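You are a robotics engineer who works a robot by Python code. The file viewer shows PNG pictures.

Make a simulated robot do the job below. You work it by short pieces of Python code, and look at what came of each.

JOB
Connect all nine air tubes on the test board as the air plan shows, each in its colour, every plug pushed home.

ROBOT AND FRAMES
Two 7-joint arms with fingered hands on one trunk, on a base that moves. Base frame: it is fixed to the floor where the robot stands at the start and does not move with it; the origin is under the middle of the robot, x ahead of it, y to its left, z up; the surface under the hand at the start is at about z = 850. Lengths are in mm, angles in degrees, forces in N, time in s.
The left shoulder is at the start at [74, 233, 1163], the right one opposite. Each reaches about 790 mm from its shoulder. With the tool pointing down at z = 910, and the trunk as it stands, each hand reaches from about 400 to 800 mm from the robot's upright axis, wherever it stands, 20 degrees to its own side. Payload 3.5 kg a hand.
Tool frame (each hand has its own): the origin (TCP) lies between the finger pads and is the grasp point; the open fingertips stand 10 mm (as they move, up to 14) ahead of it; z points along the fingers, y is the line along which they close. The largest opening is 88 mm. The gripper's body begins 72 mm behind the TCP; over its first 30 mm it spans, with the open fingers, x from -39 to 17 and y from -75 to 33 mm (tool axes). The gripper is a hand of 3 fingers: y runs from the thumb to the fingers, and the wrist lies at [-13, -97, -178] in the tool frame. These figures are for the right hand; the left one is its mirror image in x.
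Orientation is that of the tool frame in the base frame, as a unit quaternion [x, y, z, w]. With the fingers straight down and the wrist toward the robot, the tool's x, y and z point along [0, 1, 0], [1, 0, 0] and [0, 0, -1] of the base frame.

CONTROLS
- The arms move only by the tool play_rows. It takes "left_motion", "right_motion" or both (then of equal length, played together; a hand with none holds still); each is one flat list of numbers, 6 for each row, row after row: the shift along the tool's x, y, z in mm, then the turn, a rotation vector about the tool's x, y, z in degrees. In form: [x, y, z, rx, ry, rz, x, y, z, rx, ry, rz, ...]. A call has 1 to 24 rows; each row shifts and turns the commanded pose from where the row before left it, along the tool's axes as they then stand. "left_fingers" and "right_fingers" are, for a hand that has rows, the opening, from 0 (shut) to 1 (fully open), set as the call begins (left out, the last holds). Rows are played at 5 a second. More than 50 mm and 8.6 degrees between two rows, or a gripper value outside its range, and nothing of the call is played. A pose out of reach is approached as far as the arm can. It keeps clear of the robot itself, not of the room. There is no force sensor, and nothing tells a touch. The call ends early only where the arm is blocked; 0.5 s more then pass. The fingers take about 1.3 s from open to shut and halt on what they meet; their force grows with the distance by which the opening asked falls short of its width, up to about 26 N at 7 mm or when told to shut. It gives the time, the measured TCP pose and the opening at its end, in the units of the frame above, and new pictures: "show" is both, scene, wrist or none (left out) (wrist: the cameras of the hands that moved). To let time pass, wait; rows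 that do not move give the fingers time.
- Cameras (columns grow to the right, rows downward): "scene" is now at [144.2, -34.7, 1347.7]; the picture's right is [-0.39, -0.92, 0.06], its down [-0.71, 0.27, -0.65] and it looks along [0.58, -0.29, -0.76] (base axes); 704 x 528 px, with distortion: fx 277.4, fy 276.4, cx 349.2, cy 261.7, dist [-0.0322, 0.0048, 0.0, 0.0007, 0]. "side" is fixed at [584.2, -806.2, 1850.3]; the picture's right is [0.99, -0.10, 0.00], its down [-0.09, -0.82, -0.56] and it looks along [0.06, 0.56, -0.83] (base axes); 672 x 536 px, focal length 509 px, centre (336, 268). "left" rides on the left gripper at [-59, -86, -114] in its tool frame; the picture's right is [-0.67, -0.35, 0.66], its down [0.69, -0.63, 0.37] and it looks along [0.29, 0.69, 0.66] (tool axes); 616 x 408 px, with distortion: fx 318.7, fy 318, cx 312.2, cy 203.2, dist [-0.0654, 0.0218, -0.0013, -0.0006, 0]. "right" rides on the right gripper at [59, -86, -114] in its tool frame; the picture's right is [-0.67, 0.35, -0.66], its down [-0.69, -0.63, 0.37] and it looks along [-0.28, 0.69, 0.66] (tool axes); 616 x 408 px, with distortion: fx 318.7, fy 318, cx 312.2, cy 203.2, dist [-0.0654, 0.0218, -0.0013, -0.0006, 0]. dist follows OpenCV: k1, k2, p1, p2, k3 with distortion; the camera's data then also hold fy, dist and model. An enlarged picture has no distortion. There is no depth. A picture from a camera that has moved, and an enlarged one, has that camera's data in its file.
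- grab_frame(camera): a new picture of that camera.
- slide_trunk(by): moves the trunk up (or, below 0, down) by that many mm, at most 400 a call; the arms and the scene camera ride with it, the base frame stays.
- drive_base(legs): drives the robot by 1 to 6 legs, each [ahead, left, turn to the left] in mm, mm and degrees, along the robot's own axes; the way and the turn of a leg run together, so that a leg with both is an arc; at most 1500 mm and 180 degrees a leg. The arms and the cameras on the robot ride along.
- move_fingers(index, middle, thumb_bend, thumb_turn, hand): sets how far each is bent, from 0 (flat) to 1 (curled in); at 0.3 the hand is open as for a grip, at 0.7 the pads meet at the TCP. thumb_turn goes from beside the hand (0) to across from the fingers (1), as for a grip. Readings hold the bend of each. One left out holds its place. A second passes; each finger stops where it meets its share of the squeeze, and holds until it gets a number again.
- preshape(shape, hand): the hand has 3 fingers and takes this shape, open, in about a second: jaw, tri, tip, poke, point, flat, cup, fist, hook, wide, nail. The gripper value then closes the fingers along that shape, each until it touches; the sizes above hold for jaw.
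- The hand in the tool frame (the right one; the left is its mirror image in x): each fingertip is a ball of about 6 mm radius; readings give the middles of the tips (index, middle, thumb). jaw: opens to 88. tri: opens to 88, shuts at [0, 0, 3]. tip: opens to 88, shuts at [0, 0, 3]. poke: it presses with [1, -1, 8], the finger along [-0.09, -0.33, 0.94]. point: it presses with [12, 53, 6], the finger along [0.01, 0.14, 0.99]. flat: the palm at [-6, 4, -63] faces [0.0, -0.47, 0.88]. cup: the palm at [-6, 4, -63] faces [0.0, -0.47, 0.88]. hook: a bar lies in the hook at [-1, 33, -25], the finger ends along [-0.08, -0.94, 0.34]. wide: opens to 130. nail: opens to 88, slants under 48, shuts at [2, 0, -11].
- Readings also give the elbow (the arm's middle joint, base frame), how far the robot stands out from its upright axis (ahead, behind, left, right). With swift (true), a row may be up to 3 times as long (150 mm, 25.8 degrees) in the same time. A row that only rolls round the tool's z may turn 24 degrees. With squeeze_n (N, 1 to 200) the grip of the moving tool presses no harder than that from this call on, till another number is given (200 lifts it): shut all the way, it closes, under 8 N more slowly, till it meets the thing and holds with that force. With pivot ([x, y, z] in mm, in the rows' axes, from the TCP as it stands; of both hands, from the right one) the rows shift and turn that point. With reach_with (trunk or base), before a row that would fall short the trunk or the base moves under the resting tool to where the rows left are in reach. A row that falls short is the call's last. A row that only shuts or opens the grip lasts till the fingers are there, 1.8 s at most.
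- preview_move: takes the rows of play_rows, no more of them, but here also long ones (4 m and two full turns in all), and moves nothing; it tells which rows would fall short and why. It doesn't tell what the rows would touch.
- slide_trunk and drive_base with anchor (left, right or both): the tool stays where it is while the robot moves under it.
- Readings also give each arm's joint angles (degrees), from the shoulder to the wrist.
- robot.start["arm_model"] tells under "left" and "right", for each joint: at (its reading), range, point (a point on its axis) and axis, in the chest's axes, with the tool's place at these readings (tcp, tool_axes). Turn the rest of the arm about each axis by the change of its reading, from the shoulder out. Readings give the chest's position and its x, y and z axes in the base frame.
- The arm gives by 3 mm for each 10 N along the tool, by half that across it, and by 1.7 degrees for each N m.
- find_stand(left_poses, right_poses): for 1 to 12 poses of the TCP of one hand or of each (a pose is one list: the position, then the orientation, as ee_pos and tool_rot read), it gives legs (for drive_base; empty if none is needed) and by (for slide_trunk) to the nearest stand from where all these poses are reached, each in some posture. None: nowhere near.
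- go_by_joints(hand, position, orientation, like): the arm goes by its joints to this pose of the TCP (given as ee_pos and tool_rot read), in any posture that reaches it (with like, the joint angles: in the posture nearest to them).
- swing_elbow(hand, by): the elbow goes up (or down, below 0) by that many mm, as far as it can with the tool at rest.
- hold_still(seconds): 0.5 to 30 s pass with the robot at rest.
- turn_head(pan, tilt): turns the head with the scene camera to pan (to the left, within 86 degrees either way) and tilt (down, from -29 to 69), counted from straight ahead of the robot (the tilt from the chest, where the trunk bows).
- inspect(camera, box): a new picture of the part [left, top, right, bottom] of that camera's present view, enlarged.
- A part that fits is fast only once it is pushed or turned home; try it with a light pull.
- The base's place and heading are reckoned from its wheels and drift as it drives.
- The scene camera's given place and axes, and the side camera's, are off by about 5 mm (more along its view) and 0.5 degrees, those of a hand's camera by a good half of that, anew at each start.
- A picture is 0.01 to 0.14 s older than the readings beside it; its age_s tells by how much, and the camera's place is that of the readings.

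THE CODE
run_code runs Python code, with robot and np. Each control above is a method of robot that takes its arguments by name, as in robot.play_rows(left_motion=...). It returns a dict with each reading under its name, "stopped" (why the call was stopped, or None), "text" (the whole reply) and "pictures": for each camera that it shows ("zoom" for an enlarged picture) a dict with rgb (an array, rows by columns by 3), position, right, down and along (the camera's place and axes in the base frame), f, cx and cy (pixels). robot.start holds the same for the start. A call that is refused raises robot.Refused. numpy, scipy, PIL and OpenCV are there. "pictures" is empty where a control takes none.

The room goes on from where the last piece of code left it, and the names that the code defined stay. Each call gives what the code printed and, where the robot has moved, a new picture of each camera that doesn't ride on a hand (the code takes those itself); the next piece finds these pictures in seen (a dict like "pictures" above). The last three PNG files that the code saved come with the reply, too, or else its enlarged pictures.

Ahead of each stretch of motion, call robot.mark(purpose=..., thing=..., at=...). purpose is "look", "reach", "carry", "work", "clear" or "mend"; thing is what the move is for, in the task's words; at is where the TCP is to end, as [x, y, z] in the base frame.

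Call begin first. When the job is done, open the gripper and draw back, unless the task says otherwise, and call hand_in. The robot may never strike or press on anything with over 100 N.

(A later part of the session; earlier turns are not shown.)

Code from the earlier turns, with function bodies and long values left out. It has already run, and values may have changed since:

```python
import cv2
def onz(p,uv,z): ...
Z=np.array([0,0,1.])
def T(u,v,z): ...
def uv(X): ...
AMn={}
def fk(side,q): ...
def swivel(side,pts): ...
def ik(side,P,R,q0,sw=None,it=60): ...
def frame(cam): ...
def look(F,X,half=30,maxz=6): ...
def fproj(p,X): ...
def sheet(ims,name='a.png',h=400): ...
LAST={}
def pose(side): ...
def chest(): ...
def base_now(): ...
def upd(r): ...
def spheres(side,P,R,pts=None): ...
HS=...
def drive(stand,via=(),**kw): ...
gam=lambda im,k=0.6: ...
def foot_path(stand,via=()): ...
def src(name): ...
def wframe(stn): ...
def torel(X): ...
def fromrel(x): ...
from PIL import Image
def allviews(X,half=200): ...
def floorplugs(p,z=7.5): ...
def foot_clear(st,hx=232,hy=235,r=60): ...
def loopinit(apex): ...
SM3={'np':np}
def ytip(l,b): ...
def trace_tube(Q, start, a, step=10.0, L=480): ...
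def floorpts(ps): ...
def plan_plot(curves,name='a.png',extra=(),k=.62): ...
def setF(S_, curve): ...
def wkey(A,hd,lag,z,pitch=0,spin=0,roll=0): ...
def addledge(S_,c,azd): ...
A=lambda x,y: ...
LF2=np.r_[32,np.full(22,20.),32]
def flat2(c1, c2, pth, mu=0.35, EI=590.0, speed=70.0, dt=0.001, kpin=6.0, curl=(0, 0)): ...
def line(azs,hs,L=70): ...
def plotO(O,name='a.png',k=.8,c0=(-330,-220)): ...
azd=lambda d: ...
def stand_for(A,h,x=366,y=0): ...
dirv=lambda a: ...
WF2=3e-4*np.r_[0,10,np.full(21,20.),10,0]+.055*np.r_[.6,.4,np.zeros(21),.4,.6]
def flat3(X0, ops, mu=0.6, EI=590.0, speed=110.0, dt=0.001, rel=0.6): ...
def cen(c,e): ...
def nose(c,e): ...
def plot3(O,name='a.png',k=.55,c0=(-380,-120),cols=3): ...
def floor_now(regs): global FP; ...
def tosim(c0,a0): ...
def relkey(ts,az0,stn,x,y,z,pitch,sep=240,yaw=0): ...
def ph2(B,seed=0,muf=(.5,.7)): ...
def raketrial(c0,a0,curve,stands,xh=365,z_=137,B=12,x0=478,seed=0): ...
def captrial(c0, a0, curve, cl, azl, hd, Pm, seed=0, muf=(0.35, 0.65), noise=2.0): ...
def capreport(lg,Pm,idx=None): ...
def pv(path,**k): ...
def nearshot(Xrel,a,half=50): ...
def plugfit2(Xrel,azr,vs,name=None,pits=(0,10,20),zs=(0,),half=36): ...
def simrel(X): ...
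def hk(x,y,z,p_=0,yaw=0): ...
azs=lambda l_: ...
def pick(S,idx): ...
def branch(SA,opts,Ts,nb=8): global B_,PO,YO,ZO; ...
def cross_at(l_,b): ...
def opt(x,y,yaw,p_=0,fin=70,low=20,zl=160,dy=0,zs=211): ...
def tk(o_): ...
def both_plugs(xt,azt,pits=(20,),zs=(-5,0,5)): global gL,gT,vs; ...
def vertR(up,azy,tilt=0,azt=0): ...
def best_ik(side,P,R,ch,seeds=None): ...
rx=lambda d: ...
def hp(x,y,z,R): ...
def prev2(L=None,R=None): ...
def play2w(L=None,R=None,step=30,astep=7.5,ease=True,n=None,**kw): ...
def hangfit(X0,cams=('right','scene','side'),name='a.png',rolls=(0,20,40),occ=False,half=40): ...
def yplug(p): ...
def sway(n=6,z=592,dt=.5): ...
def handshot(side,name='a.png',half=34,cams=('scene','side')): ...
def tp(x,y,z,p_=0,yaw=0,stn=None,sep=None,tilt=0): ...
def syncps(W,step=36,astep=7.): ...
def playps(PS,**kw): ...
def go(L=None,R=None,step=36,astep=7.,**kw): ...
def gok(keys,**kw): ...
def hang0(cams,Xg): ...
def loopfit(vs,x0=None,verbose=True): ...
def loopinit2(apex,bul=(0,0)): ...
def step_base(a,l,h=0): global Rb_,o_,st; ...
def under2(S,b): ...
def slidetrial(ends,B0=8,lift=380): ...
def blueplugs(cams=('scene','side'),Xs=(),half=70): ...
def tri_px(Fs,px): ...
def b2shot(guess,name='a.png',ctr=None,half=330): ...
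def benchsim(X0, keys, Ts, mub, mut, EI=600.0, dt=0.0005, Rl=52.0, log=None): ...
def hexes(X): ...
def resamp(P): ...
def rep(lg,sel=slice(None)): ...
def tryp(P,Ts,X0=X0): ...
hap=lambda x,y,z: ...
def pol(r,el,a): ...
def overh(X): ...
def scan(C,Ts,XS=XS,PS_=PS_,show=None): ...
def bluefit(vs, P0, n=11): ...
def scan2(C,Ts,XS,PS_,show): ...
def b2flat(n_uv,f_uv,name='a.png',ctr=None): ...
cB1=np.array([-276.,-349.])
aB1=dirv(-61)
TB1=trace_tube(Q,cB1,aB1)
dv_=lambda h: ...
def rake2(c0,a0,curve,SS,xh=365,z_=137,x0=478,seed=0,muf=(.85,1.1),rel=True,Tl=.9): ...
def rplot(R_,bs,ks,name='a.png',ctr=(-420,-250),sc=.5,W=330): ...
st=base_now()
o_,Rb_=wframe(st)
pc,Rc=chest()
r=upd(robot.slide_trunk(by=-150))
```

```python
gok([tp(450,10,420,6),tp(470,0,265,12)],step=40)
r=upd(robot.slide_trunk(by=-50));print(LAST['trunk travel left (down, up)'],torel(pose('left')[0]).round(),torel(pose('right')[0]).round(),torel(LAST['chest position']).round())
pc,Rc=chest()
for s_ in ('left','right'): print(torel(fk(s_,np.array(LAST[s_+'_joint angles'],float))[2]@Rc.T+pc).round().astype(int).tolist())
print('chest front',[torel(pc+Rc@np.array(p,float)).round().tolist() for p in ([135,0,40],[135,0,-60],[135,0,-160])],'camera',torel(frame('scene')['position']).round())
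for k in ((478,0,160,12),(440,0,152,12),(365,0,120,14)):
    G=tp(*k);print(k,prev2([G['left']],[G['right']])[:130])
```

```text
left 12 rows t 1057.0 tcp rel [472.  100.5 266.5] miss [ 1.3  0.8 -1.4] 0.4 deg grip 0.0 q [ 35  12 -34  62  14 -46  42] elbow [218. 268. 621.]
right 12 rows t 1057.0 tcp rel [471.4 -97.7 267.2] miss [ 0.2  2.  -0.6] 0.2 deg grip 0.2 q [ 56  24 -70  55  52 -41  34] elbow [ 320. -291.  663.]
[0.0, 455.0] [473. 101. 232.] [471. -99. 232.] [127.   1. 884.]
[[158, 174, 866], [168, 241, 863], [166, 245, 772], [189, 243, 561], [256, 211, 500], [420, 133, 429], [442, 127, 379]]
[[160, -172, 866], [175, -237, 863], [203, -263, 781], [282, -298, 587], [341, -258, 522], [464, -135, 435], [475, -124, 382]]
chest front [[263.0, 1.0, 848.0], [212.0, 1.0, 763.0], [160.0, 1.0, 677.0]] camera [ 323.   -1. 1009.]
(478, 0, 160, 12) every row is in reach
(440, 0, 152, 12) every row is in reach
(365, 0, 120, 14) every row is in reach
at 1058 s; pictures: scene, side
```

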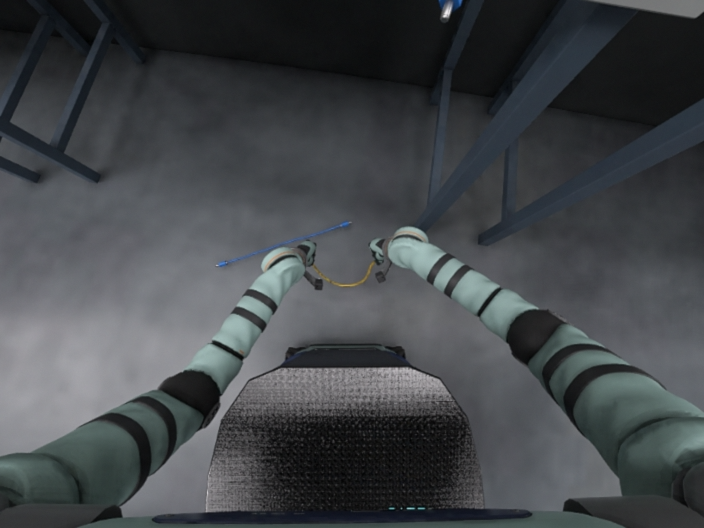

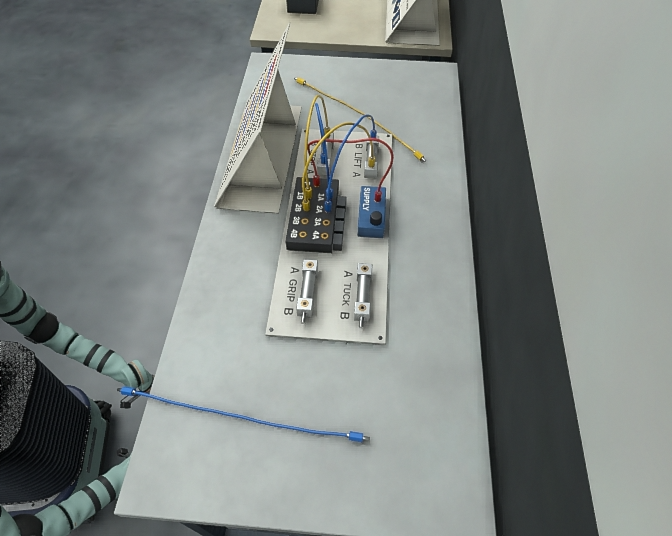

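```python
def dbox(P,lo,hi): return np.linalg.norm(np.maximum(0,np.maximum(np.array(lo)-P,P-np.array(hi))),axis=-1)
OBS={'leg':((-279,-652,0),(-243,-620,820)),'bar':((-243,-650,160),(340,-622,190)),'top':((-297,-678,815),(385,715,850)),'nleg':((-286,-900,0),(-248,-868,860)),'ntop':((-305,-2000,850),(400,-803,892)),'B2':((-372,-462,825),(-297,-440,858))}
CHD=(torel(chest()[0]),Rb_.T@chest()[1])
def armS(G,q0=None,sw=None):
    # spheres of arms and chest in the robot's frame, for poses G given at the present stand
    pc,Rc=chest();out=[];qs={}
    for s_ in G:
        q=np.array(LAST[s_+'_joint angles'] if q0 is None else q0[s_],float);w=swivel(s_,fk(s_,q)[2]) if sw is None else sw[s_];q,e=ik(s_,Rc.T@(G[s_][0]-pc),Rc.T@G[s_][1],q,w,80);qs[s_]=q
        if e>2: print('ik miss',s_,round(e,1))
        pts=fk(s_,q)[2]@Rc.T+pc;S_=spheres(s_,G[s_][0],G[s_][1],pts);out.append(np.c_[(S_[:,:3]-o_)@Rb_,S_[:,3]]);out.append(np.c_[(pts[:2]-o_)@Rb_,[70,70]])
    out.append([[*(CHD[0]+CHD[1]@np.array([55.,y,z])),80] for y in (-70,0,70) for z in (20,-60,-140)]);out.append([[*(CHD[0]+CHD[1]@np.array([30.,0,210])),120]])
    return np.vstack(out),qs
def obsclear(S_,stn,obs=None):
    c,s=np.cos(np.radians(stn[2])),np.sin(np.radians(stn[2]));P=np.c_[stn[0]+c*S_[:,0]-s*S_[:,1],stn[1]+s*S_[:,0]+c*S_[:,1],S_[:,2]]
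    return {k:int((dbox(P,*v)-S_[:,3]).min()) for k,v in (obs or OBS).items()}
for k in ((478,0,225,12),(478,0,178,12),(440,0,152,12),(365,0,120,14)):
    S_,qs=armS(tp(*k));print(k)
    for h0 in (0,5): s0=stand_for(cB1,h0,412,-8);print('   ',s0.round(),obsclear(S_,s0),'foot',round(foot_clear(s0)))
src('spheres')
```

```text
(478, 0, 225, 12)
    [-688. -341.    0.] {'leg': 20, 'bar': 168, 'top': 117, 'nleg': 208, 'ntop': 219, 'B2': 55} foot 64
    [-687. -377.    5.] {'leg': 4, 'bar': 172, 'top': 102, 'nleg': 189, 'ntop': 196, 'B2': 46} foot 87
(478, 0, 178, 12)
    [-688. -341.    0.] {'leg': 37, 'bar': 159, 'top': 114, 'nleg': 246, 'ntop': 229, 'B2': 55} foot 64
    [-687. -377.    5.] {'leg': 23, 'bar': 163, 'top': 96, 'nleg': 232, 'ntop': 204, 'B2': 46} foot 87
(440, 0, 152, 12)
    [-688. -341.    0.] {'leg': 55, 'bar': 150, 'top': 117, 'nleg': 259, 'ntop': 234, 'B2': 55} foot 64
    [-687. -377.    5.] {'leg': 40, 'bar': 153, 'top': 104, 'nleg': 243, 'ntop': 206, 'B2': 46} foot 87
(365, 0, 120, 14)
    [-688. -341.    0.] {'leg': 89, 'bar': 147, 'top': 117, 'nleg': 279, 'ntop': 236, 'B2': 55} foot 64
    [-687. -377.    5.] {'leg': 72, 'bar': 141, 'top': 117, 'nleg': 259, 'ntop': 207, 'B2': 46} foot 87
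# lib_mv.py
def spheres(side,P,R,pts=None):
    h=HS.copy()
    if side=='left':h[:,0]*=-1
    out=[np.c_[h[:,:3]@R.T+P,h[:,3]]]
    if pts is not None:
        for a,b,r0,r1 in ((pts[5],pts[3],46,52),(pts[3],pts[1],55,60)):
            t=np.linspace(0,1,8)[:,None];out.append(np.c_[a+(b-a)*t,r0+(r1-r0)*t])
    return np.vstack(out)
at 1058 s; pictures: none, as the robot has not moved
```

```python
def drawobs(p,keys=('leg','bar','top','nleg'),extra=()):
    im=np.ascontiguousarray(gam(p['rgb'],.6)).copy()
    for k in keys:
        lo,hi=np.array(OBS[k][0],float),np.array(OBS[k][1],float)
        for ax in range(3):
            for a in (0,1):
                for b in (0,1):
                    o=[i for i in range(3) if i!=ax];Pq=np.zeros((40,3));Pq[:,ax]=np.linspace(lo[ax],hi[ax],40);Pq[:,o[0]]=(lo,hi)[a][o[0]];Pq[:,o[1]]=(lo,hi)[b][o[1]];W_=np.array([T(*q) for q in Pq])
                    for X,q in zip(W_,fproj(p,W_)):
                        if (X-p['position'])@p['along']>60 and np.abs(q).max()<2000: cv2.circle(im,(int(round(q[0])),int(round(q[1]))),1,(0,255,0),-1)
    for X in extra:
        q=fproj(p,np.array([X]))[0];cv2.circle(im,(int(round(q[0])),int(round(q[1]))),3,(255,0,255),1)
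    return im
F=frame('scene');p=look(F,T(-250,-640,150),330);Image.fromarray(drawobs(p,('leg','bar','nleg'))).save('a.png')
p=look(F,T(-276,-349,7),70);pl=floorplugs(p)
```

```text
plug rel [659.   3.   8.] uv [-278. -345.    8.] nose az -61
at 1058 s; pictures: a.png
```

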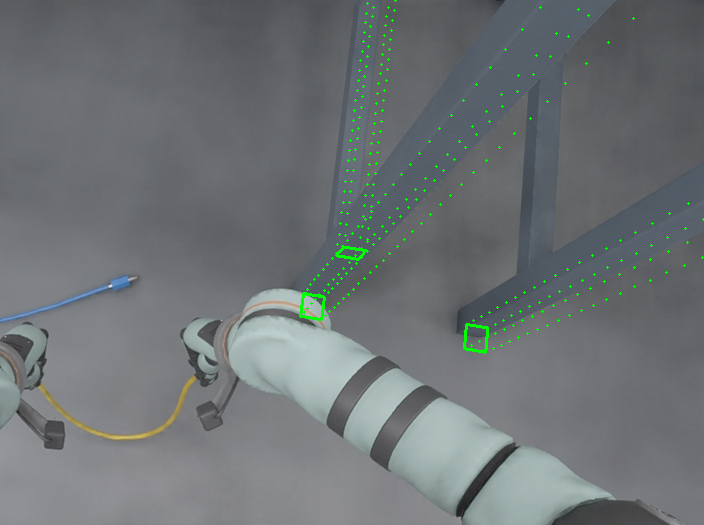

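```python
Fs={c:frame(c) for c in ('scene','left','right')}
sheet([drawobs(Fs['left'],('leg','bar','nleg'),[T(-278,-345,7)]),drawobs(Fs['right'],('leg','bar','nleg'),[T(-278,-345,7)])],'a.png',470)
print(uv(onz(p,(0,0),0)) if 0 else '')
p=look(Fs['scene'],T(-260,-800,50),170);Image.fromarray(drawobs(p,('leg','bar','nleg'))).save('b.png');pz=p
```

```text
at 1058 s; pictures: a.png, b.png
```

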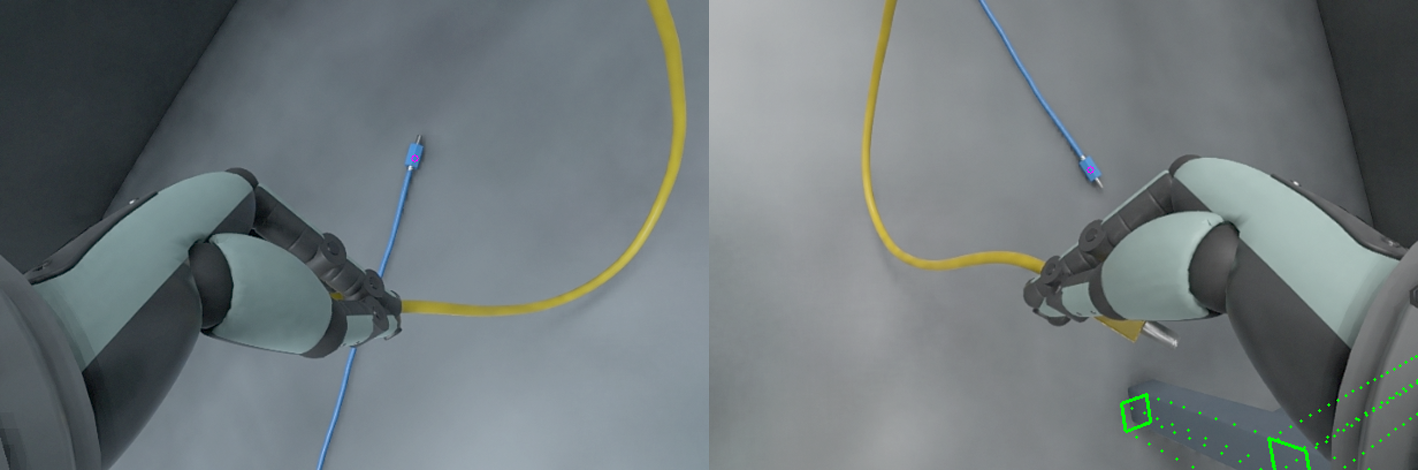

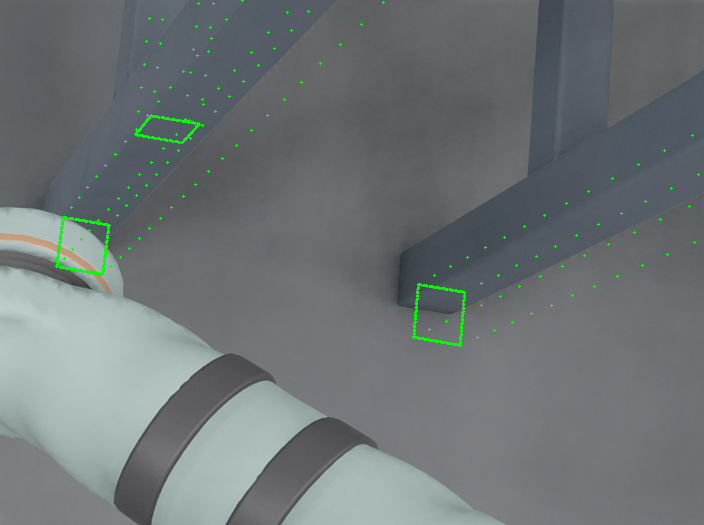

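```python
print([uv(onz(pz,q,0)).round() for q in ((398,303),(455,314),(401,253))])
print([uv(onz(Fs['right'],(np.array(q)-[709,0])*408/470,0)).round() for q in ((1129,390),(1150,381),(1134,420))])
OBS['leg']=((-262,-644,0),(-224,-607,820));OBS['bar']=((-224,-640,160),(340,-610,190));OBS['nleg']=((-265,-892,0),(-227,-855,860))
cB1=np.array([-278.,-345.])
s0=stand_for(cB1,0,412,-8)
for k in ((478,0,190,12),(440,0,152,12),(365,0,120,14)):
    S_,qs=armS(tp(*k));print(k,s0.round(),obsclear(S_,s0))
SSp=[s0,stand_for((-345,-375),14,450,-8),stand_for((-415,-425),28,450,-5),stand_for((-490,-480),42,450,0),stand_for((-555,-530),48,450,0)]
for a,b in zip(SSp,SSp[1:]):
    for f in (.5,1): x=a+(b-a)*f;print(x.round(),obsclear(S_,x))
SS=[]
for dy in (-12,0,12):
    for rep_ in range(4): SS.append([s+np.r_[dy*dv_(s[2]+90),0] for s in SSp])
R_=rake2(cB1,aB1,TB1+[-2,4],SS,Tl=.7,seed=3)
for b in range(12): print(b,*['| %s az%d'%(r['c'][b].round().astype(int).tolist(),r['az'][b]) for r in R_[2:7]],'end',R_[-1]['F'][b,-1].round())
```

```text
[array([-264., -856.,    0.]), array([-265., -895.,    0.]), array([-228., -855.,    0.])]
[array([-266., -609.,    0.]), array([-235., -606.,   -0.]), array([-265., -643.,    0.])]
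(478, 0, 190, 12) [-690. -337.    0.] {'leg': 35, 'bar': 152, 'top': 118, 'nleg': 234, 'ntop': 231, 'B2': 58}
(440, 0, 152, 12) [-690. -337.    0.] {'leg': 59, 'bar': 145, 'top': 118, 'nleg': 260, 'ntop': 238, 'B2': 58}
(365, 0, 120, 14) [-690. -337.    0.] {'leg': 95, 'bar': 150, 'top': 118, 'nleg': 282, 'ntop': 240, 'B2': 58}
[-737. -407.    7.] {'leg': 98, 'bar': 153, 'top': 148, 'nleg': 263, 'ntop': 222, 'B2': 93}
[-784. -476.   14.] {'leg': 113, 'bar': 169, 'top': 182, 'nleg': 253, 'ntop': 217, 'B2': 129}
[-799. -554.   21.] {'leg': 111, 'bar': 169, 'top': 178, 'nleg': 225, 'ntop': 191, 'B2': 144}
[-815. -632.   28.] {'leg': 122, 'bar': 179, 'top': 186, 'nleg': 205, 'ntop': 177, 'B2': 169}
[-820. -706.   35.] {'leg': 134, 'bar': 190, 'top': 193, 'nleg': 186, 'ntop': 165, 'B2': 196}
[-824. -781.   42.] {'leg': 153, 'bar': 210, 'top': 208, 'nleg': 176, 'ntop': 160, 'B2': 232}
[-840. -823.   45.] {'leg': 178, 'bar': 233, 'top': 234, 'nleg': 185, 'ntop': 173, 'B2': 264}
[-856. -864.   48.] {'leg': 205, 'bar': 259, 'top': 260, 'nleg': 198, 'ntop': 187, 'B2': 299}
0 | [-344, -368] az-80 | [-425, -402] az-93 | [-508, -459] az-104 | [-575, -513] az-107 | [-580, -519] az-105 end [-476.  -40.]
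1 | [-344, -369] az-76 | [-423, -404] az-90 | [-505, -461] az-99 | [-573, -514] az-108 | [-578, -520] az-104 end [-479.  -39.]
2 | [-343, -368] az-79 | [-422, -401] az-87 | [-500, -461] az-94 | [-566, -515] az-100 | [-562, -520] az-100 end [-486.  -34.]
3 | [-344, -369] az-76 | [-422, -403] az-88 | [-501, -463] az-95 | [-567, -517] az-102 | [-565, -522] az-101 end [-483.  -38.]
4 | [-343, -367] az-82 | [-421, -398] az-91 | [-501, -456] az-101 | [-568, -510] az-107 | [-571, -515] az-104 end [-479.  -33.]
5 | [-343, -366] az-82 | [-420, -397] az-89 | [-499, -457] az-97 | [-565, -511] az-104 | [-563, -515] az-101 end [-483.  -31.]
6 | [-343, -366] az-82 | [-420, -398] az-88 | [-498, -457] az-96 | [-565, -511] az-103 | [-562, -516] az-101 end [-483.  -31.]
7 | [-343, -366] az-82 | [-421, -396] az-90 | [-451, -422] az-91 | [-451, -422] az-91 | [-451, -422] az-91 end [-496.   65.]
8 | [-340, -362] az-87 | [-418, -393] az-86 | [-413, -394] az-84 | [-413, -394] az-84 | [-413, -394] az-84 end [-507.   85.]
9 | [-347, -366] az-84 | [-422, -398] az-93 | [-503, -455] az-101 | [-572, -506] az-109 | [-575, -511] az-105 end [-477.  -31.]
10 | [-344, -364] az-87 | [-421, -396] az-92 | [-493, -447] az-98 | [-491, -448] az-97 | [-491, -448] az-97 end [-489.   41.]
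11 | [-345, -364] az-86 | [-421, -396] az-92 | [-503, -453] az-99 | [-501, -456] az-98 | [-501, -456] az-98 end [-487.   33.]
at 1058 s; pictures: none, as the robot has not moved
```

```python
gok([tp(478,0,194,12)],step=25)
s0=stand_for(cB1,0,412,3)
drive(s0,via=[(-800,-350,0)]);st=base_now();o_,Rb_=wframe(st)
F=frame('scene');p=look(F,T(-278,-345,7),90);pl=floorplugs(p)
vs=allviews(fromrel([440,0,90]),200);c,x=loopfit(vs,loopinit(fromrel([435,0,35])))
Image.fromarray(gam(look(F,fromrel([420,0,50]),300)['rgb'],.6)).save('a.png')
print(obsclear(armS({s_:pose(s_) for s_ in ('left','right')})[0],st))
```

```text
left 4 rows t 1059.6 tcp rel [478.  101.4 196.2] miss [-0.8  1.5 -0.7] 0.3 deg grip 0.0 q [ 38   8 -24  56  10 -40  32] elbow [224. 247. 565.]
right 4 rows t 1059.6 tcp rel [ 479.6 -100.   194.6] miss [ 0.6 -0.3 -2.2] 0.3 deg grip 0.2 q [ 51  16 -48  47  43 -43  18] elbow [ 298. -263.  587.]
t 1063.0 base [-692.87 -347.75    0.13] L [-208.67 -246.62  197.1 ] R [-208.06 -447.54  195.8 ]
  plug rel [418.   2.   8.] uv [-275. -345.    8.] nose az -61
loop (robot frame): [[486, 100, 194], [465, 82, 129], [445, 56, 67], [435, 30, 46], [430, -3, 38], [433, -36, 47], [441, -56, 72], [461, -72, 138], [493, -92, 195]] lowest [430.  -3.  38.] len 420 seen [52, 49, 56]
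{'leg': 23, 'bar': 142, 'top': 118, 'nleg': 219, 'ntop': 221, 'B2': 58}
at 1063 s; pictures: scene, side, a.png
```

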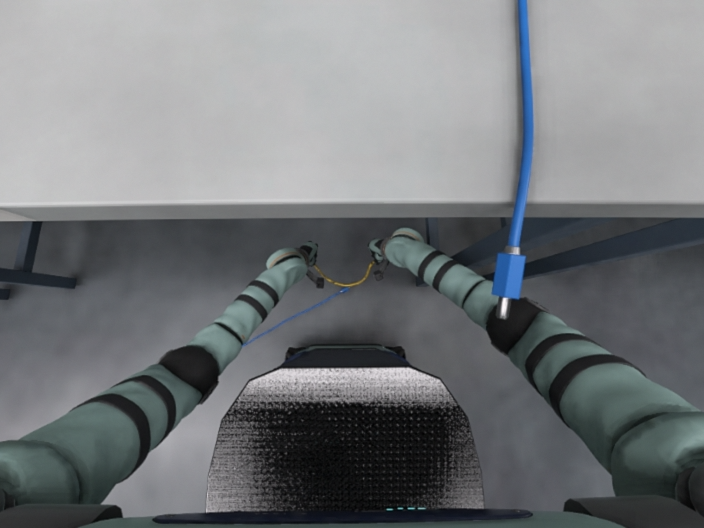

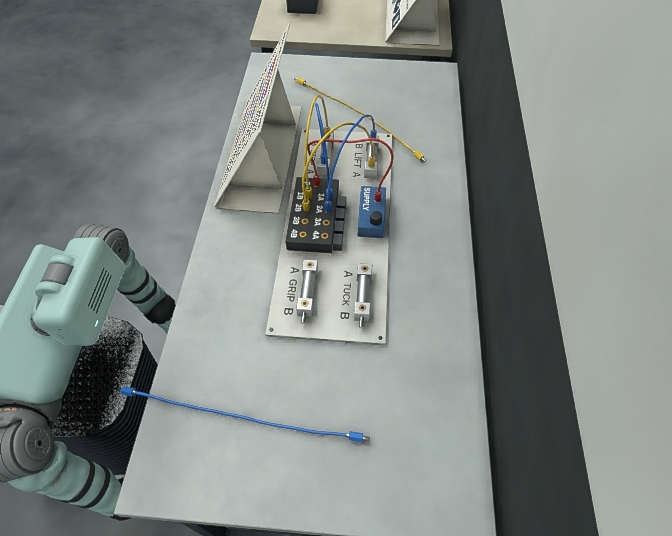

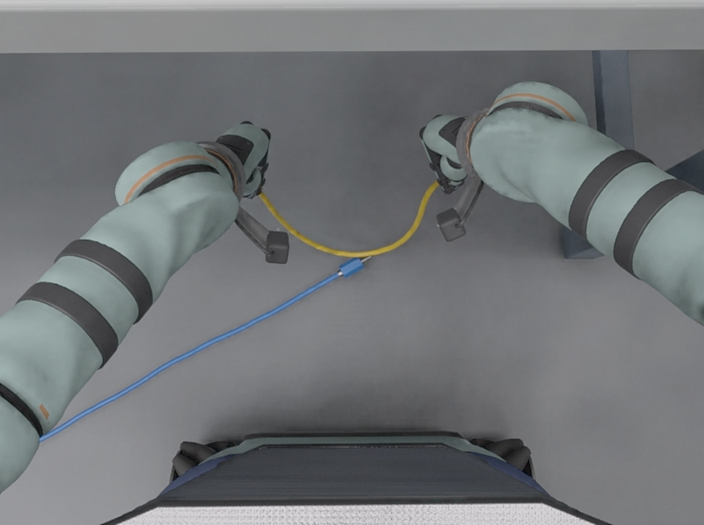

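```python
robot.mark(purpose='mend',thing='blue air tube on the floor, raking its plug',at=[float(v) for v in fromrel([365,100,120])])
gok([tp(480,0,180,4),tp(478,0,160,4),tp(440,0,150,10),tp(365,0,121,14)],step=18)
F=frame('scene');p=look(F,fromrel([410,0,7]),90);pl=floorplugs(p)
vs=allviews(fromrel([400,0,60]),160);c,x=loopfit(vs,loopinit(fromrel([440,0,5])))
sheet([gam(look(F,fromrel([400,0,20]),150)['rgb'],.6),gam(vs[0]['rgb'],.7)],'a.png',450)
```

```text
left 13 rows t 1066.6 tcp rel [366.9  99.3 122.5] miss [ 1.  -0.7 -1.4] 0.3 deg grip 0.0 q [ 31   0 -21  39 -18 -19  40] elbow [191. 214. 561.]
right 13 rows t 1066.6 tcp rel [367.6 -98.7 123.3] miss [ 1.4  0.8 -0.5] 0.2 deg grip 0.2 q [ 43   9 -52  34  33 -25  16] elbow [ 253. -236.  569.]
  plug rel [418.   2.   8.] uv [-275. -345.    8.] nose az -61
loop (robot frame): [[368, 99, 119], [368, 88, 48], [417, 62, 7], [437, 34, 1], [443, 0, 4], [428, -29, 8], [401, -51, 15], [358, -72, 62], [375, -90, 122]] lowest [437.  34.   1.] len 427 seen [52, 49, 56]
at 1067 s; pictures: scene, side, a.png
```

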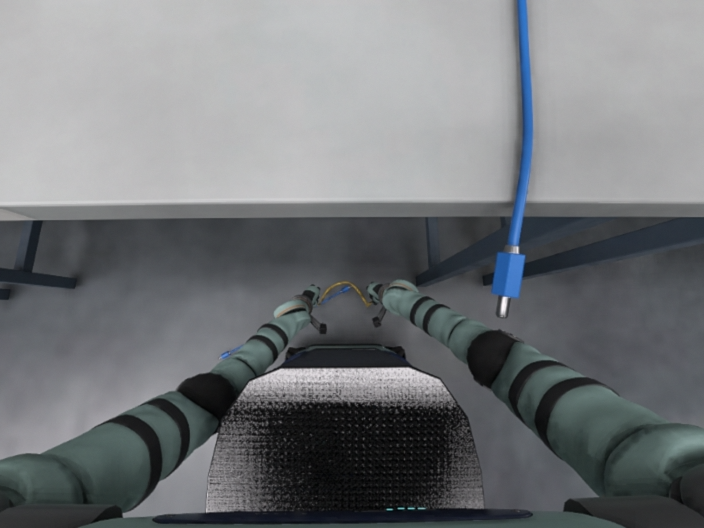

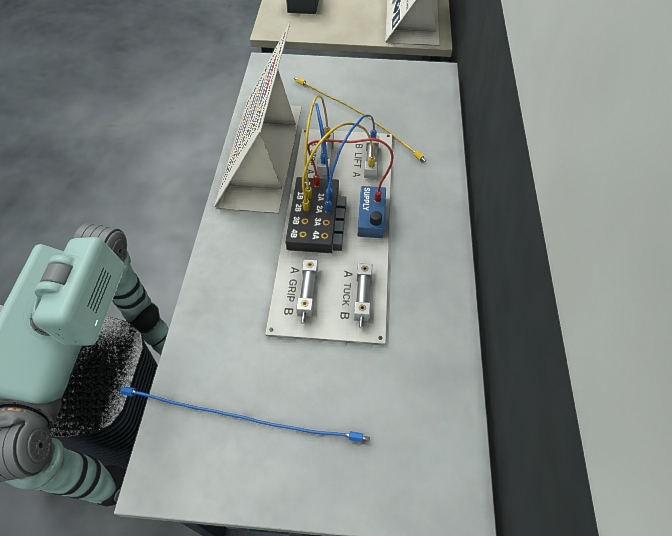

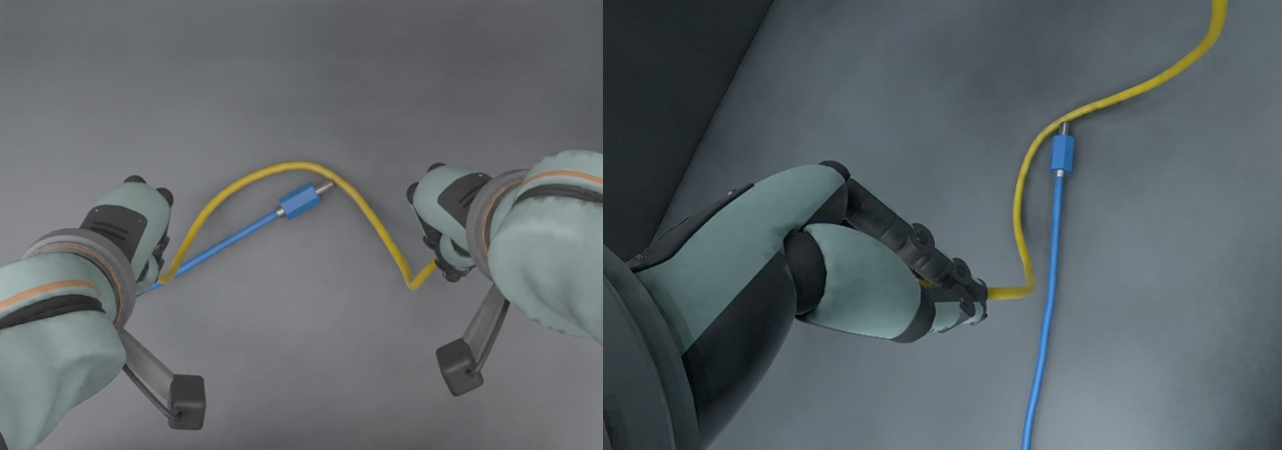

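```python
def rakelook(name='a.png',x=415):
    global st,o_,Rb_
    st=base_now();o_,Rb_=wframe(st);F=frame('scene');p=look(F,fromrel([x,0,7]),130);pl=floorplugs(p)
    sheet([gam(look(F,fromrel([x,30,20]),190)['rgb'],.6),gam(frame('left')['rgb'],.7)],name,450);return pl
drive(stand_for((-410,-422),26,430,3),via=[stand_for((-345,-378),12,430,5)])
pl=rakelook()
```

```text
t 1069.7 base [-796.6  -613.26   26.63] L [-511.8  -364.54  123.1 ] R [-421.91 -541.94  123.  ]
  plug rel [454.  27.   8.] uv [-403. -385.    8.] nose az -96
at 1070 s; pictures: scene, side, a.png
```

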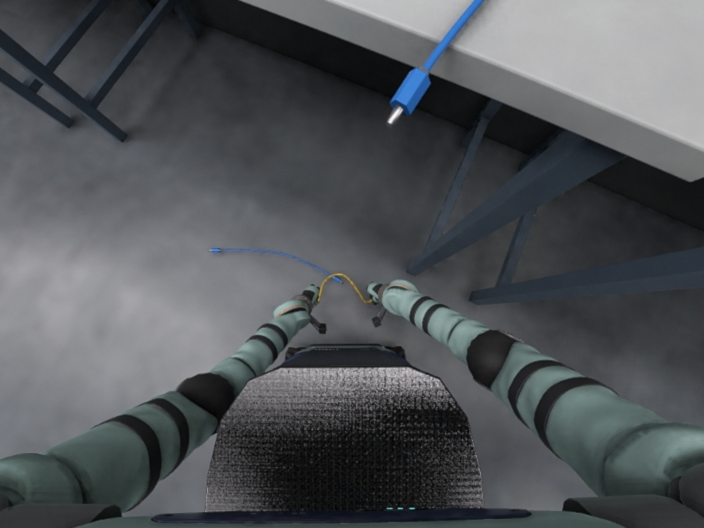

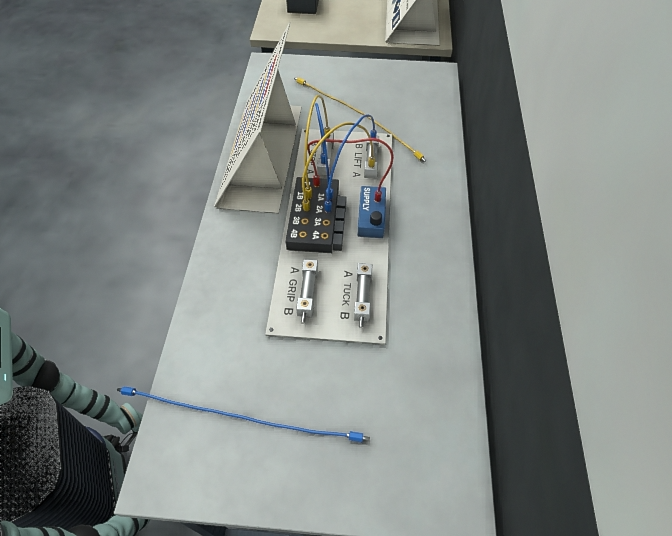

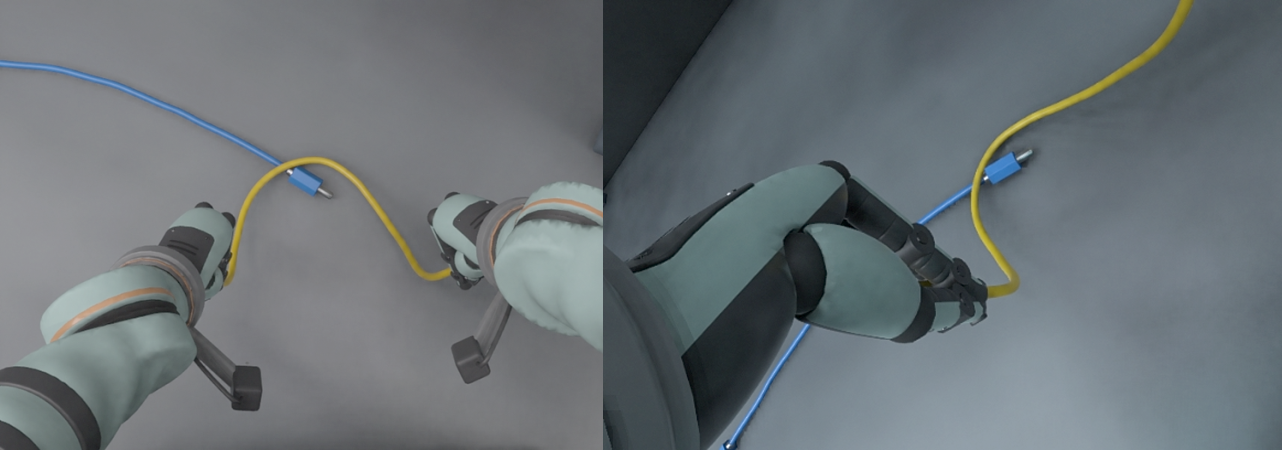

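```python
drive(stand_for((-555,-525),52,454,15),via=[stand_for((-478,-452),43,454,20)])
pl=rakelook(x=440)
```

```text
t 1072.8 base [-817.84 -897.82   52.43] L [-677.19 -546.54  122.8 ] R [-517.96 -666.54  124.1 ]
  plug rel [460.  24.   8.] uv [-556. -518.    8.] nose az -108
at 1073 s; pictures: scene, side, a.png
```

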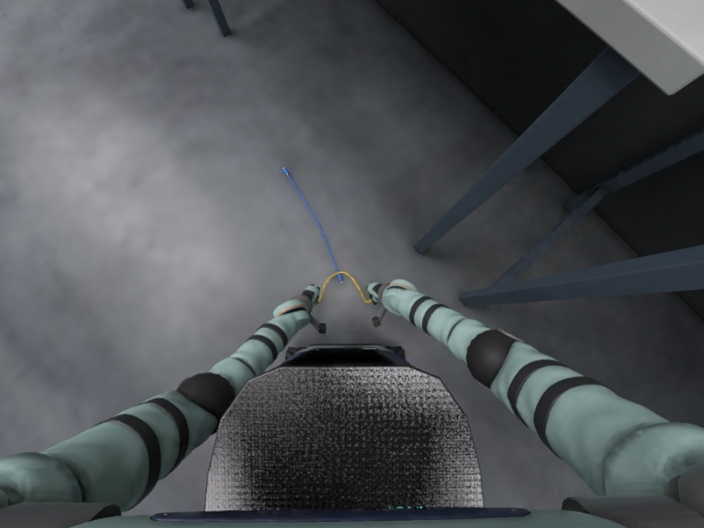

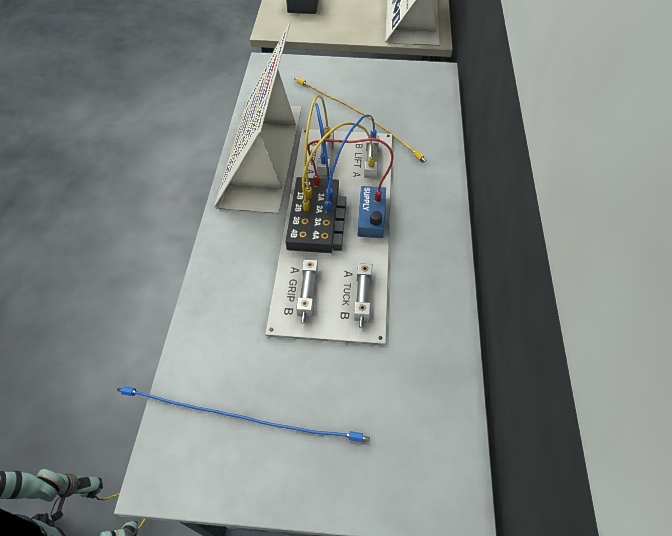

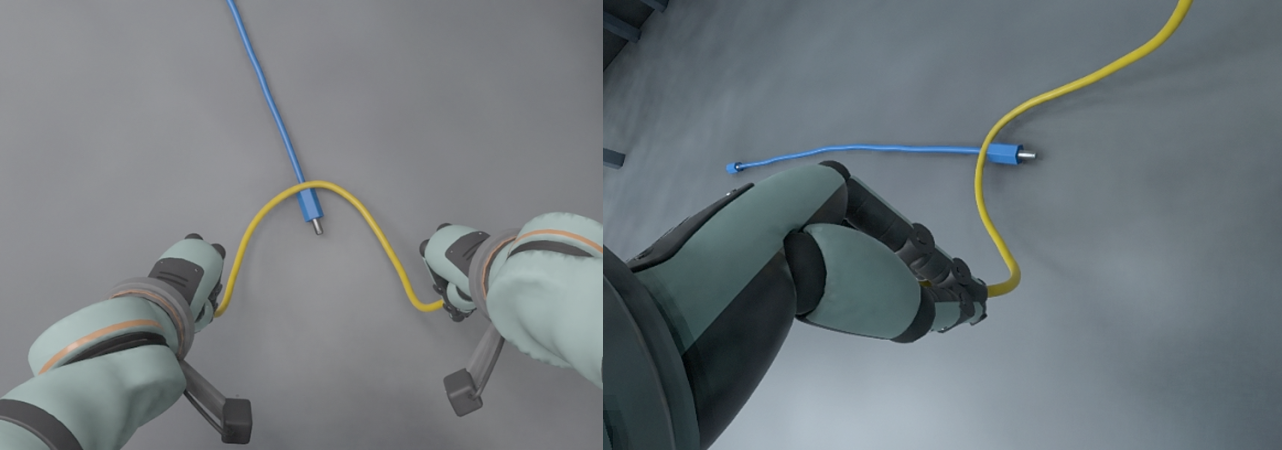

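```python
F=frame('scene');pz=look(F,T(-240,-625,100),170);Image.fromarray(drawobs(pz,('leg','bar'))).save('a.png')
def leansim(Ls,Cs,mubar,T1=.8,T2=2.,EI=650.,dt=5e-4,vb=-610.,zb=190.,uleg=-224.):
    # Ls: lower hex (B,2); Cs: u where the tube crosses the bar's left top edge
    B=len(Ls);X=[]
    for L_,cu in zip(Ls,Cs):
        Cp=np.array([cu,vb,zb+6]);d=Cp[:2]-L_;D=np.linalg.norm(d);d=d/D;P=lambda a,z:np.r_[L_+d*a,z]
        X.append(resamp([P(0,9),P(D*.3,.17*zb),P(D*.65,.62*zb),P(D,zb+7),P(D+60,zb+30),P(D+130,zb+35)]))
    X=np.array(X);kb=np.ones((B,1))*EI/np.r_[10,np.full(21,20.),10];m=np.maximum(WF2/9810,1.2e-6)[:,None];v=X*0;sF=X*0;rad=np.r_[6.,7.5,np.full(21,3.),7.5,6]
    sC=np.zeros((3,B,3));bi=np.arange(B);tt=np.linspace(0,1,21)[:-1];J=np.repeat(np.arange(24),20);TT=np.tile(tt,24);RR=np.where((J==0)|(J==23),8.,3.);RR[(J==1)&(TT<.15)]=5.5;RR[(J==22)&(TT>.85)]=5.5
    def fr(s,vr,n,N,mu):
        s=s+vr*dt;s=s-n*(s*n).sum(-1,keepdims=True);f=-.25*s;a=np.linalg.norm(f,axis=-1)+1e-12;k=np.minimum(1,mu*N/a)[...,None];return s*k,f*k
    def dist(P,o):
        if o==0: return (P-[0,vb-1,zb-1])*[0,1,1]
        if o==1: return (P-[0,vb-29,zb-1])*[0,1,1]
        return (P-[uleg-1,vb+2,0])*[1,1,0]
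    idx=[None]*3;out=[];pin=X[:,23].copy();pin0=X[:,0].copy()
    for it in range(int((T1+T2)/dt)):
        f=SM3['rodF'](X,LF2,kb,1.);f[...,2]-=WF2
        N=np.maximum(0,(rad-X[...,2])*.15-v[...,2]*4e-4)*(X[...,2]<rad);f[...,2]+=N;sF,ft=fr(sF,v,Z,N,1.);f+=ft
        if it*dt<T1: d=Cs*0;P=X[bi,J[idx[0]]] if idx[0] is not None else X[:,20];hor=(pin-X[:,23])*[1,1,0];f[:,23]+=.02*hor*min(1,(T1-it*dt)/.3);f[:,0]+=.05*(pin0-X[:,0])*[1,1,0]
        if it%8==0:
            P=X[:,J]*(1-TT)[:,None]+X[:,J+1]*TT[:,None]
            for o in range(3): idx[o]=(np.linalg.norm(dist(P,o),axis=-1)-RR).argmin(1)
        for o in range(3):
            j=J[idx[o]];t=TT[idx[o]][:,None];P=X[bi,j]*(1-t)+X[bi,j+1]*t;vp=v[bi,j]*(1-t)+v[bi,j+1]*t;d=dist(P,o);ds=np.linalg.norm(d,axis=-1)+1e-9;nn=d/ds[:,None]
            pen=RR[idx[o]]+1-ds;Nc=np.maximum(0,pen*.15-(vp*nn).sum(1)*3e-4)*(pen>0);sC[o],ft=fr(sC[o],vp,nn,Nc,mubar);Fo=nn*Nc[:,None]+ft;f[bi,j]+=Fo*(1-t);f[bi,j+1]+=Fo*t
        lap=np.concatenate([v[:,1:2]-v[:,:1],v[:,2:]-2*v[:,1:-1]+v[:,:-2],v[:,-2:-1]-v[:,-1:]],1);v=(v+dt*(f+1.5e-4*lap)/m)/(1+dt*(20 if it*dt<T1 else 6));X=X+v*dt
        if it==int(T1/dt): out.append(X.copy())
    out.append(X);return out,478-((J[idx[0]]+TT[idx[0]]-1)*20+13)
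LS=[(-491,-465),(-460,-465),(-430,-462),(-436,-395),(-400,-420),(-400,-480)];MU=[.3,.5,.75,1.]
Ls=np.repeat(np.array(LS,float),len(MU),0);Cs=np.array([-224+(-224-l[0])/(607+l[1])*8 for l in Ls]);mubar=np.tile(MU,len(LS))
out,ov=leansim(Ls,Cs,mubar)
for b in range(len(Ls)):
    X=out[1][b];lo,up=hexes(out[1][b:b+1]);t=X[1]-X[0]
    print(Ls[b],mubar[b],'low',lo[0].round(),'tilt %.0f'%np.degrees(np.arcsin(t[2]/32)),'up0',hexes(out[0][b:b+1])[1][0].round(),'up',up[0].round(),'over',round(ov[b]))
```

```text
[-491. -465.] 0.3 low [-491. -468.    7.] tilt -1 up0 [-126. -649.  212.] up [ -37. -613.    7.] over 6
[-491. -465.] 0.5 low [-489. -468.    7.] tilt -0 up0 [-126. -653.  212.] up [-119. -614.  212.] over 25
[-491. -465.] 0.75 low [-491. -465.    6.] tilt 3 up0 [-122. -655.  202.] up [-119. -649.  201.] over 99
[-491. -465.] 1.0 low [-491. -465.    6.] tilt 4 up0 [-121. -656.  197.] up [-120. -654.  193.] over 103
[-460. -465.] 0.3 low [-462. -468.    7.] tilt -1 up0 [-107. -671.  195.] up [  -8. -616.    7.] over 9
[-460. -465.] 0.5 low [-460. -464.    6.] tilt 4 up0 [-107. -671.  179.] up [-107. -671.  179.] over 117
[-460. -465.] 0.75 low [-460. -464.    7.] tilt 5 up0 [-107. -671.  176.] up [-106. -671.  176.] over 123
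[-460. -465.] 1.0 low [-460. -465.    7.] tilt 7 up0 [-106. -671.  174.] up [-106. -671.  174.] over 129
[-430. -462.] 0.3 low [-429. -459.    7.] tilt 7 up0 [ -99. -690.  168.] up [-103. -694.  168.] over 124
[-430. -462.] 0.5 low [-430. -461.    7.] tilt 8 up0 [ -99. -688.  160.] up [ -99. -687.  159.] over 142
[-430. -462.] 0.75 low [-430. -461.    7.] tilt 9 up0 [ -99. -687.  157.] up [-100. -687.  155.] over 149
[-430. -462.] 1.0 low [-431. -461.    8.] tilt 12 up0 [ -99. -687.  153.] up [-100. -687.  152.] over 153
[-436. -395.] 0.3 low [-436. -395.    6.] tilt 3 up0 [-142. -683.  195.] up [-133. -674.  195.] over 104
[-436. -395.] 0.5 low [-436. -395.    6.] tilt 3 up0 [-141. -683.  189.] up [-137. -679.  187.] over 109
[-436. -395.] 0.75 low [-436. -395.    7.] tilt 5 up0 [-140. -684.  185.] up [-139. -683.  181.] over 112
[-436. -395.] 1.0 low [-436. -395.    7.] tilt 8 up0 [-139. -685.  180.] up [-140. -685.  176.] over 115
[-400. -420.] 0.3 low [-399. -418.    9.] tilt 16 up0 [-122. -709.  151.] up [-128. -714.  148.] over 146
[-400. -420.] 0.5 low [-400. -419.    7.] tilt 9 up0 [-123. -707.  152.] up [-125. -706.  148.] over 147
[-400. -420.] 0.75 low [-400. -419.    8.] tilt 12 up0 [-123. -707.  149.] up [-124. -705.  145.] over 151
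[-400. -420.] 1.0 low [-401. -419.    8.] tilt 13 up0 [-123. -707.  147.] up [-124. -706.  143.] over 153
[-400. -480.] 0.3 low [-400. -477.   11.] tilt 26 up0 [ -79. -706.  133.] up [ -84. -709.  130.] over 166
[-400. -480.] 0.5 low [-400. -477.   11.] tilt 27 up0 [ -81. -703.  129.] up [ -89. -707.  124.] over 170
[-400. -480.] 0.75 low [-401. -477.   12.] tilt 32 up0 [ -82. -702.  124.] up [ -92. -704.  114.] over 182
[-400. -480.] 1.0 low [-401. -476.   12.] tilt 30 up0 [ -82. -701.  126.] up [-100. -712.  116.] over 177
at 1073 s; pictures: a.png
```

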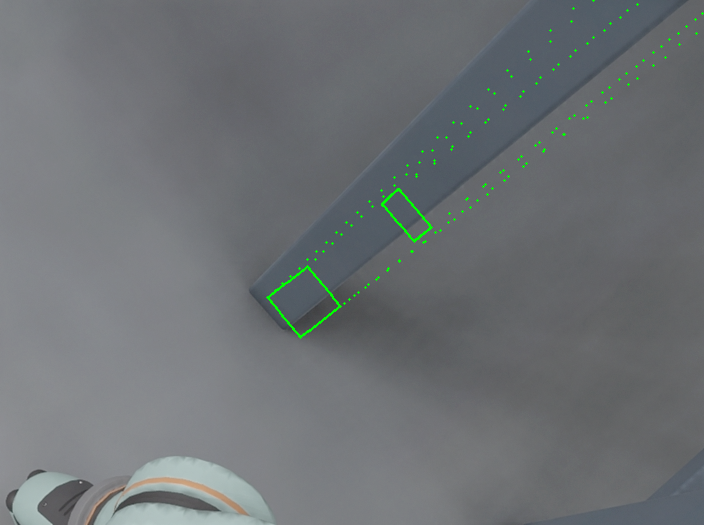

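```python
print([uv(onz(pz,q,0)).round() for q in ((250,291),(283,327))])
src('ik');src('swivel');print(HS.round().tolist());print(AMn['left']['lim'].tolist())
print(np.round(Rb_.T@pose('left')[1],2),np.round(Rb_.T@pose('right')[1],2),swivel('left',fk('left',np.array(LAST['left_joint angles'],float))[2]))
Q,ps=floor_now([((-540,-450),170),((-490,-120),200)]);pl=floorplugs(ps[0]);pl2=floorplugs(ps[1])
```

```text
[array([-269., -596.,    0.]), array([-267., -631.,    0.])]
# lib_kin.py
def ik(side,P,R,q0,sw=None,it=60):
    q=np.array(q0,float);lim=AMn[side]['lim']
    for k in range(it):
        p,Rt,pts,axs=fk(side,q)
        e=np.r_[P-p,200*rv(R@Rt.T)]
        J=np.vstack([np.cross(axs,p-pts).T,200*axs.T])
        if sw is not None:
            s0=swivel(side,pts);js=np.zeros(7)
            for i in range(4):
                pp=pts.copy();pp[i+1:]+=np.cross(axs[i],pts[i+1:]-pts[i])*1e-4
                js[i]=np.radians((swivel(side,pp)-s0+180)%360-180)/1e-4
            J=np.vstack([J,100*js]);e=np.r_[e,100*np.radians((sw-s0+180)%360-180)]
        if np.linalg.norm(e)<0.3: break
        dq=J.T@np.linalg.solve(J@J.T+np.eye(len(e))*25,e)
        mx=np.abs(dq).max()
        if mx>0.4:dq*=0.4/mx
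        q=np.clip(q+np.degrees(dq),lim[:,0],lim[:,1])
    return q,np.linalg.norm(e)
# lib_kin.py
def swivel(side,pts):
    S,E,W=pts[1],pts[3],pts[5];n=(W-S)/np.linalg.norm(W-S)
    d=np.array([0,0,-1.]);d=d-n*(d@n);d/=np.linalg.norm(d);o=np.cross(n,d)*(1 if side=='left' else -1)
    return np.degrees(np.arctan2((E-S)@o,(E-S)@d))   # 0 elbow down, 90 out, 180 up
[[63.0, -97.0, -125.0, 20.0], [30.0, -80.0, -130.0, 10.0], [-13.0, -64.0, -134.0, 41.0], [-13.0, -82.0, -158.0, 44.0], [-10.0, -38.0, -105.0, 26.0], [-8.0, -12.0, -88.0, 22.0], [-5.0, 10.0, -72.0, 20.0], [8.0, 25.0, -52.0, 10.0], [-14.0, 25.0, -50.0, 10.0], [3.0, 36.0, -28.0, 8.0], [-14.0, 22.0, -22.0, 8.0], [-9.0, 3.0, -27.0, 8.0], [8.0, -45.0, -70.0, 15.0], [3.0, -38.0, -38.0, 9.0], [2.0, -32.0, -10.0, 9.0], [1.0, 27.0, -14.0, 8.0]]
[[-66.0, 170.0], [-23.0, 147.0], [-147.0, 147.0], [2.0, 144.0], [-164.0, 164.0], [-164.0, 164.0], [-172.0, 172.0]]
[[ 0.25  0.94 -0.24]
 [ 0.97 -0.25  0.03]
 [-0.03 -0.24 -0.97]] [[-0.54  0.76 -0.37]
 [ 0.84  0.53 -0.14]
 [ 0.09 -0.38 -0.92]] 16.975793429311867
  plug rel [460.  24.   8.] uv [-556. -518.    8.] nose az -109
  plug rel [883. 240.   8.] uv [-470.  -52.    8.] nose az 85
at 1073 s; pictures: 3774_zoom.png, 3775_zoom.png
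```

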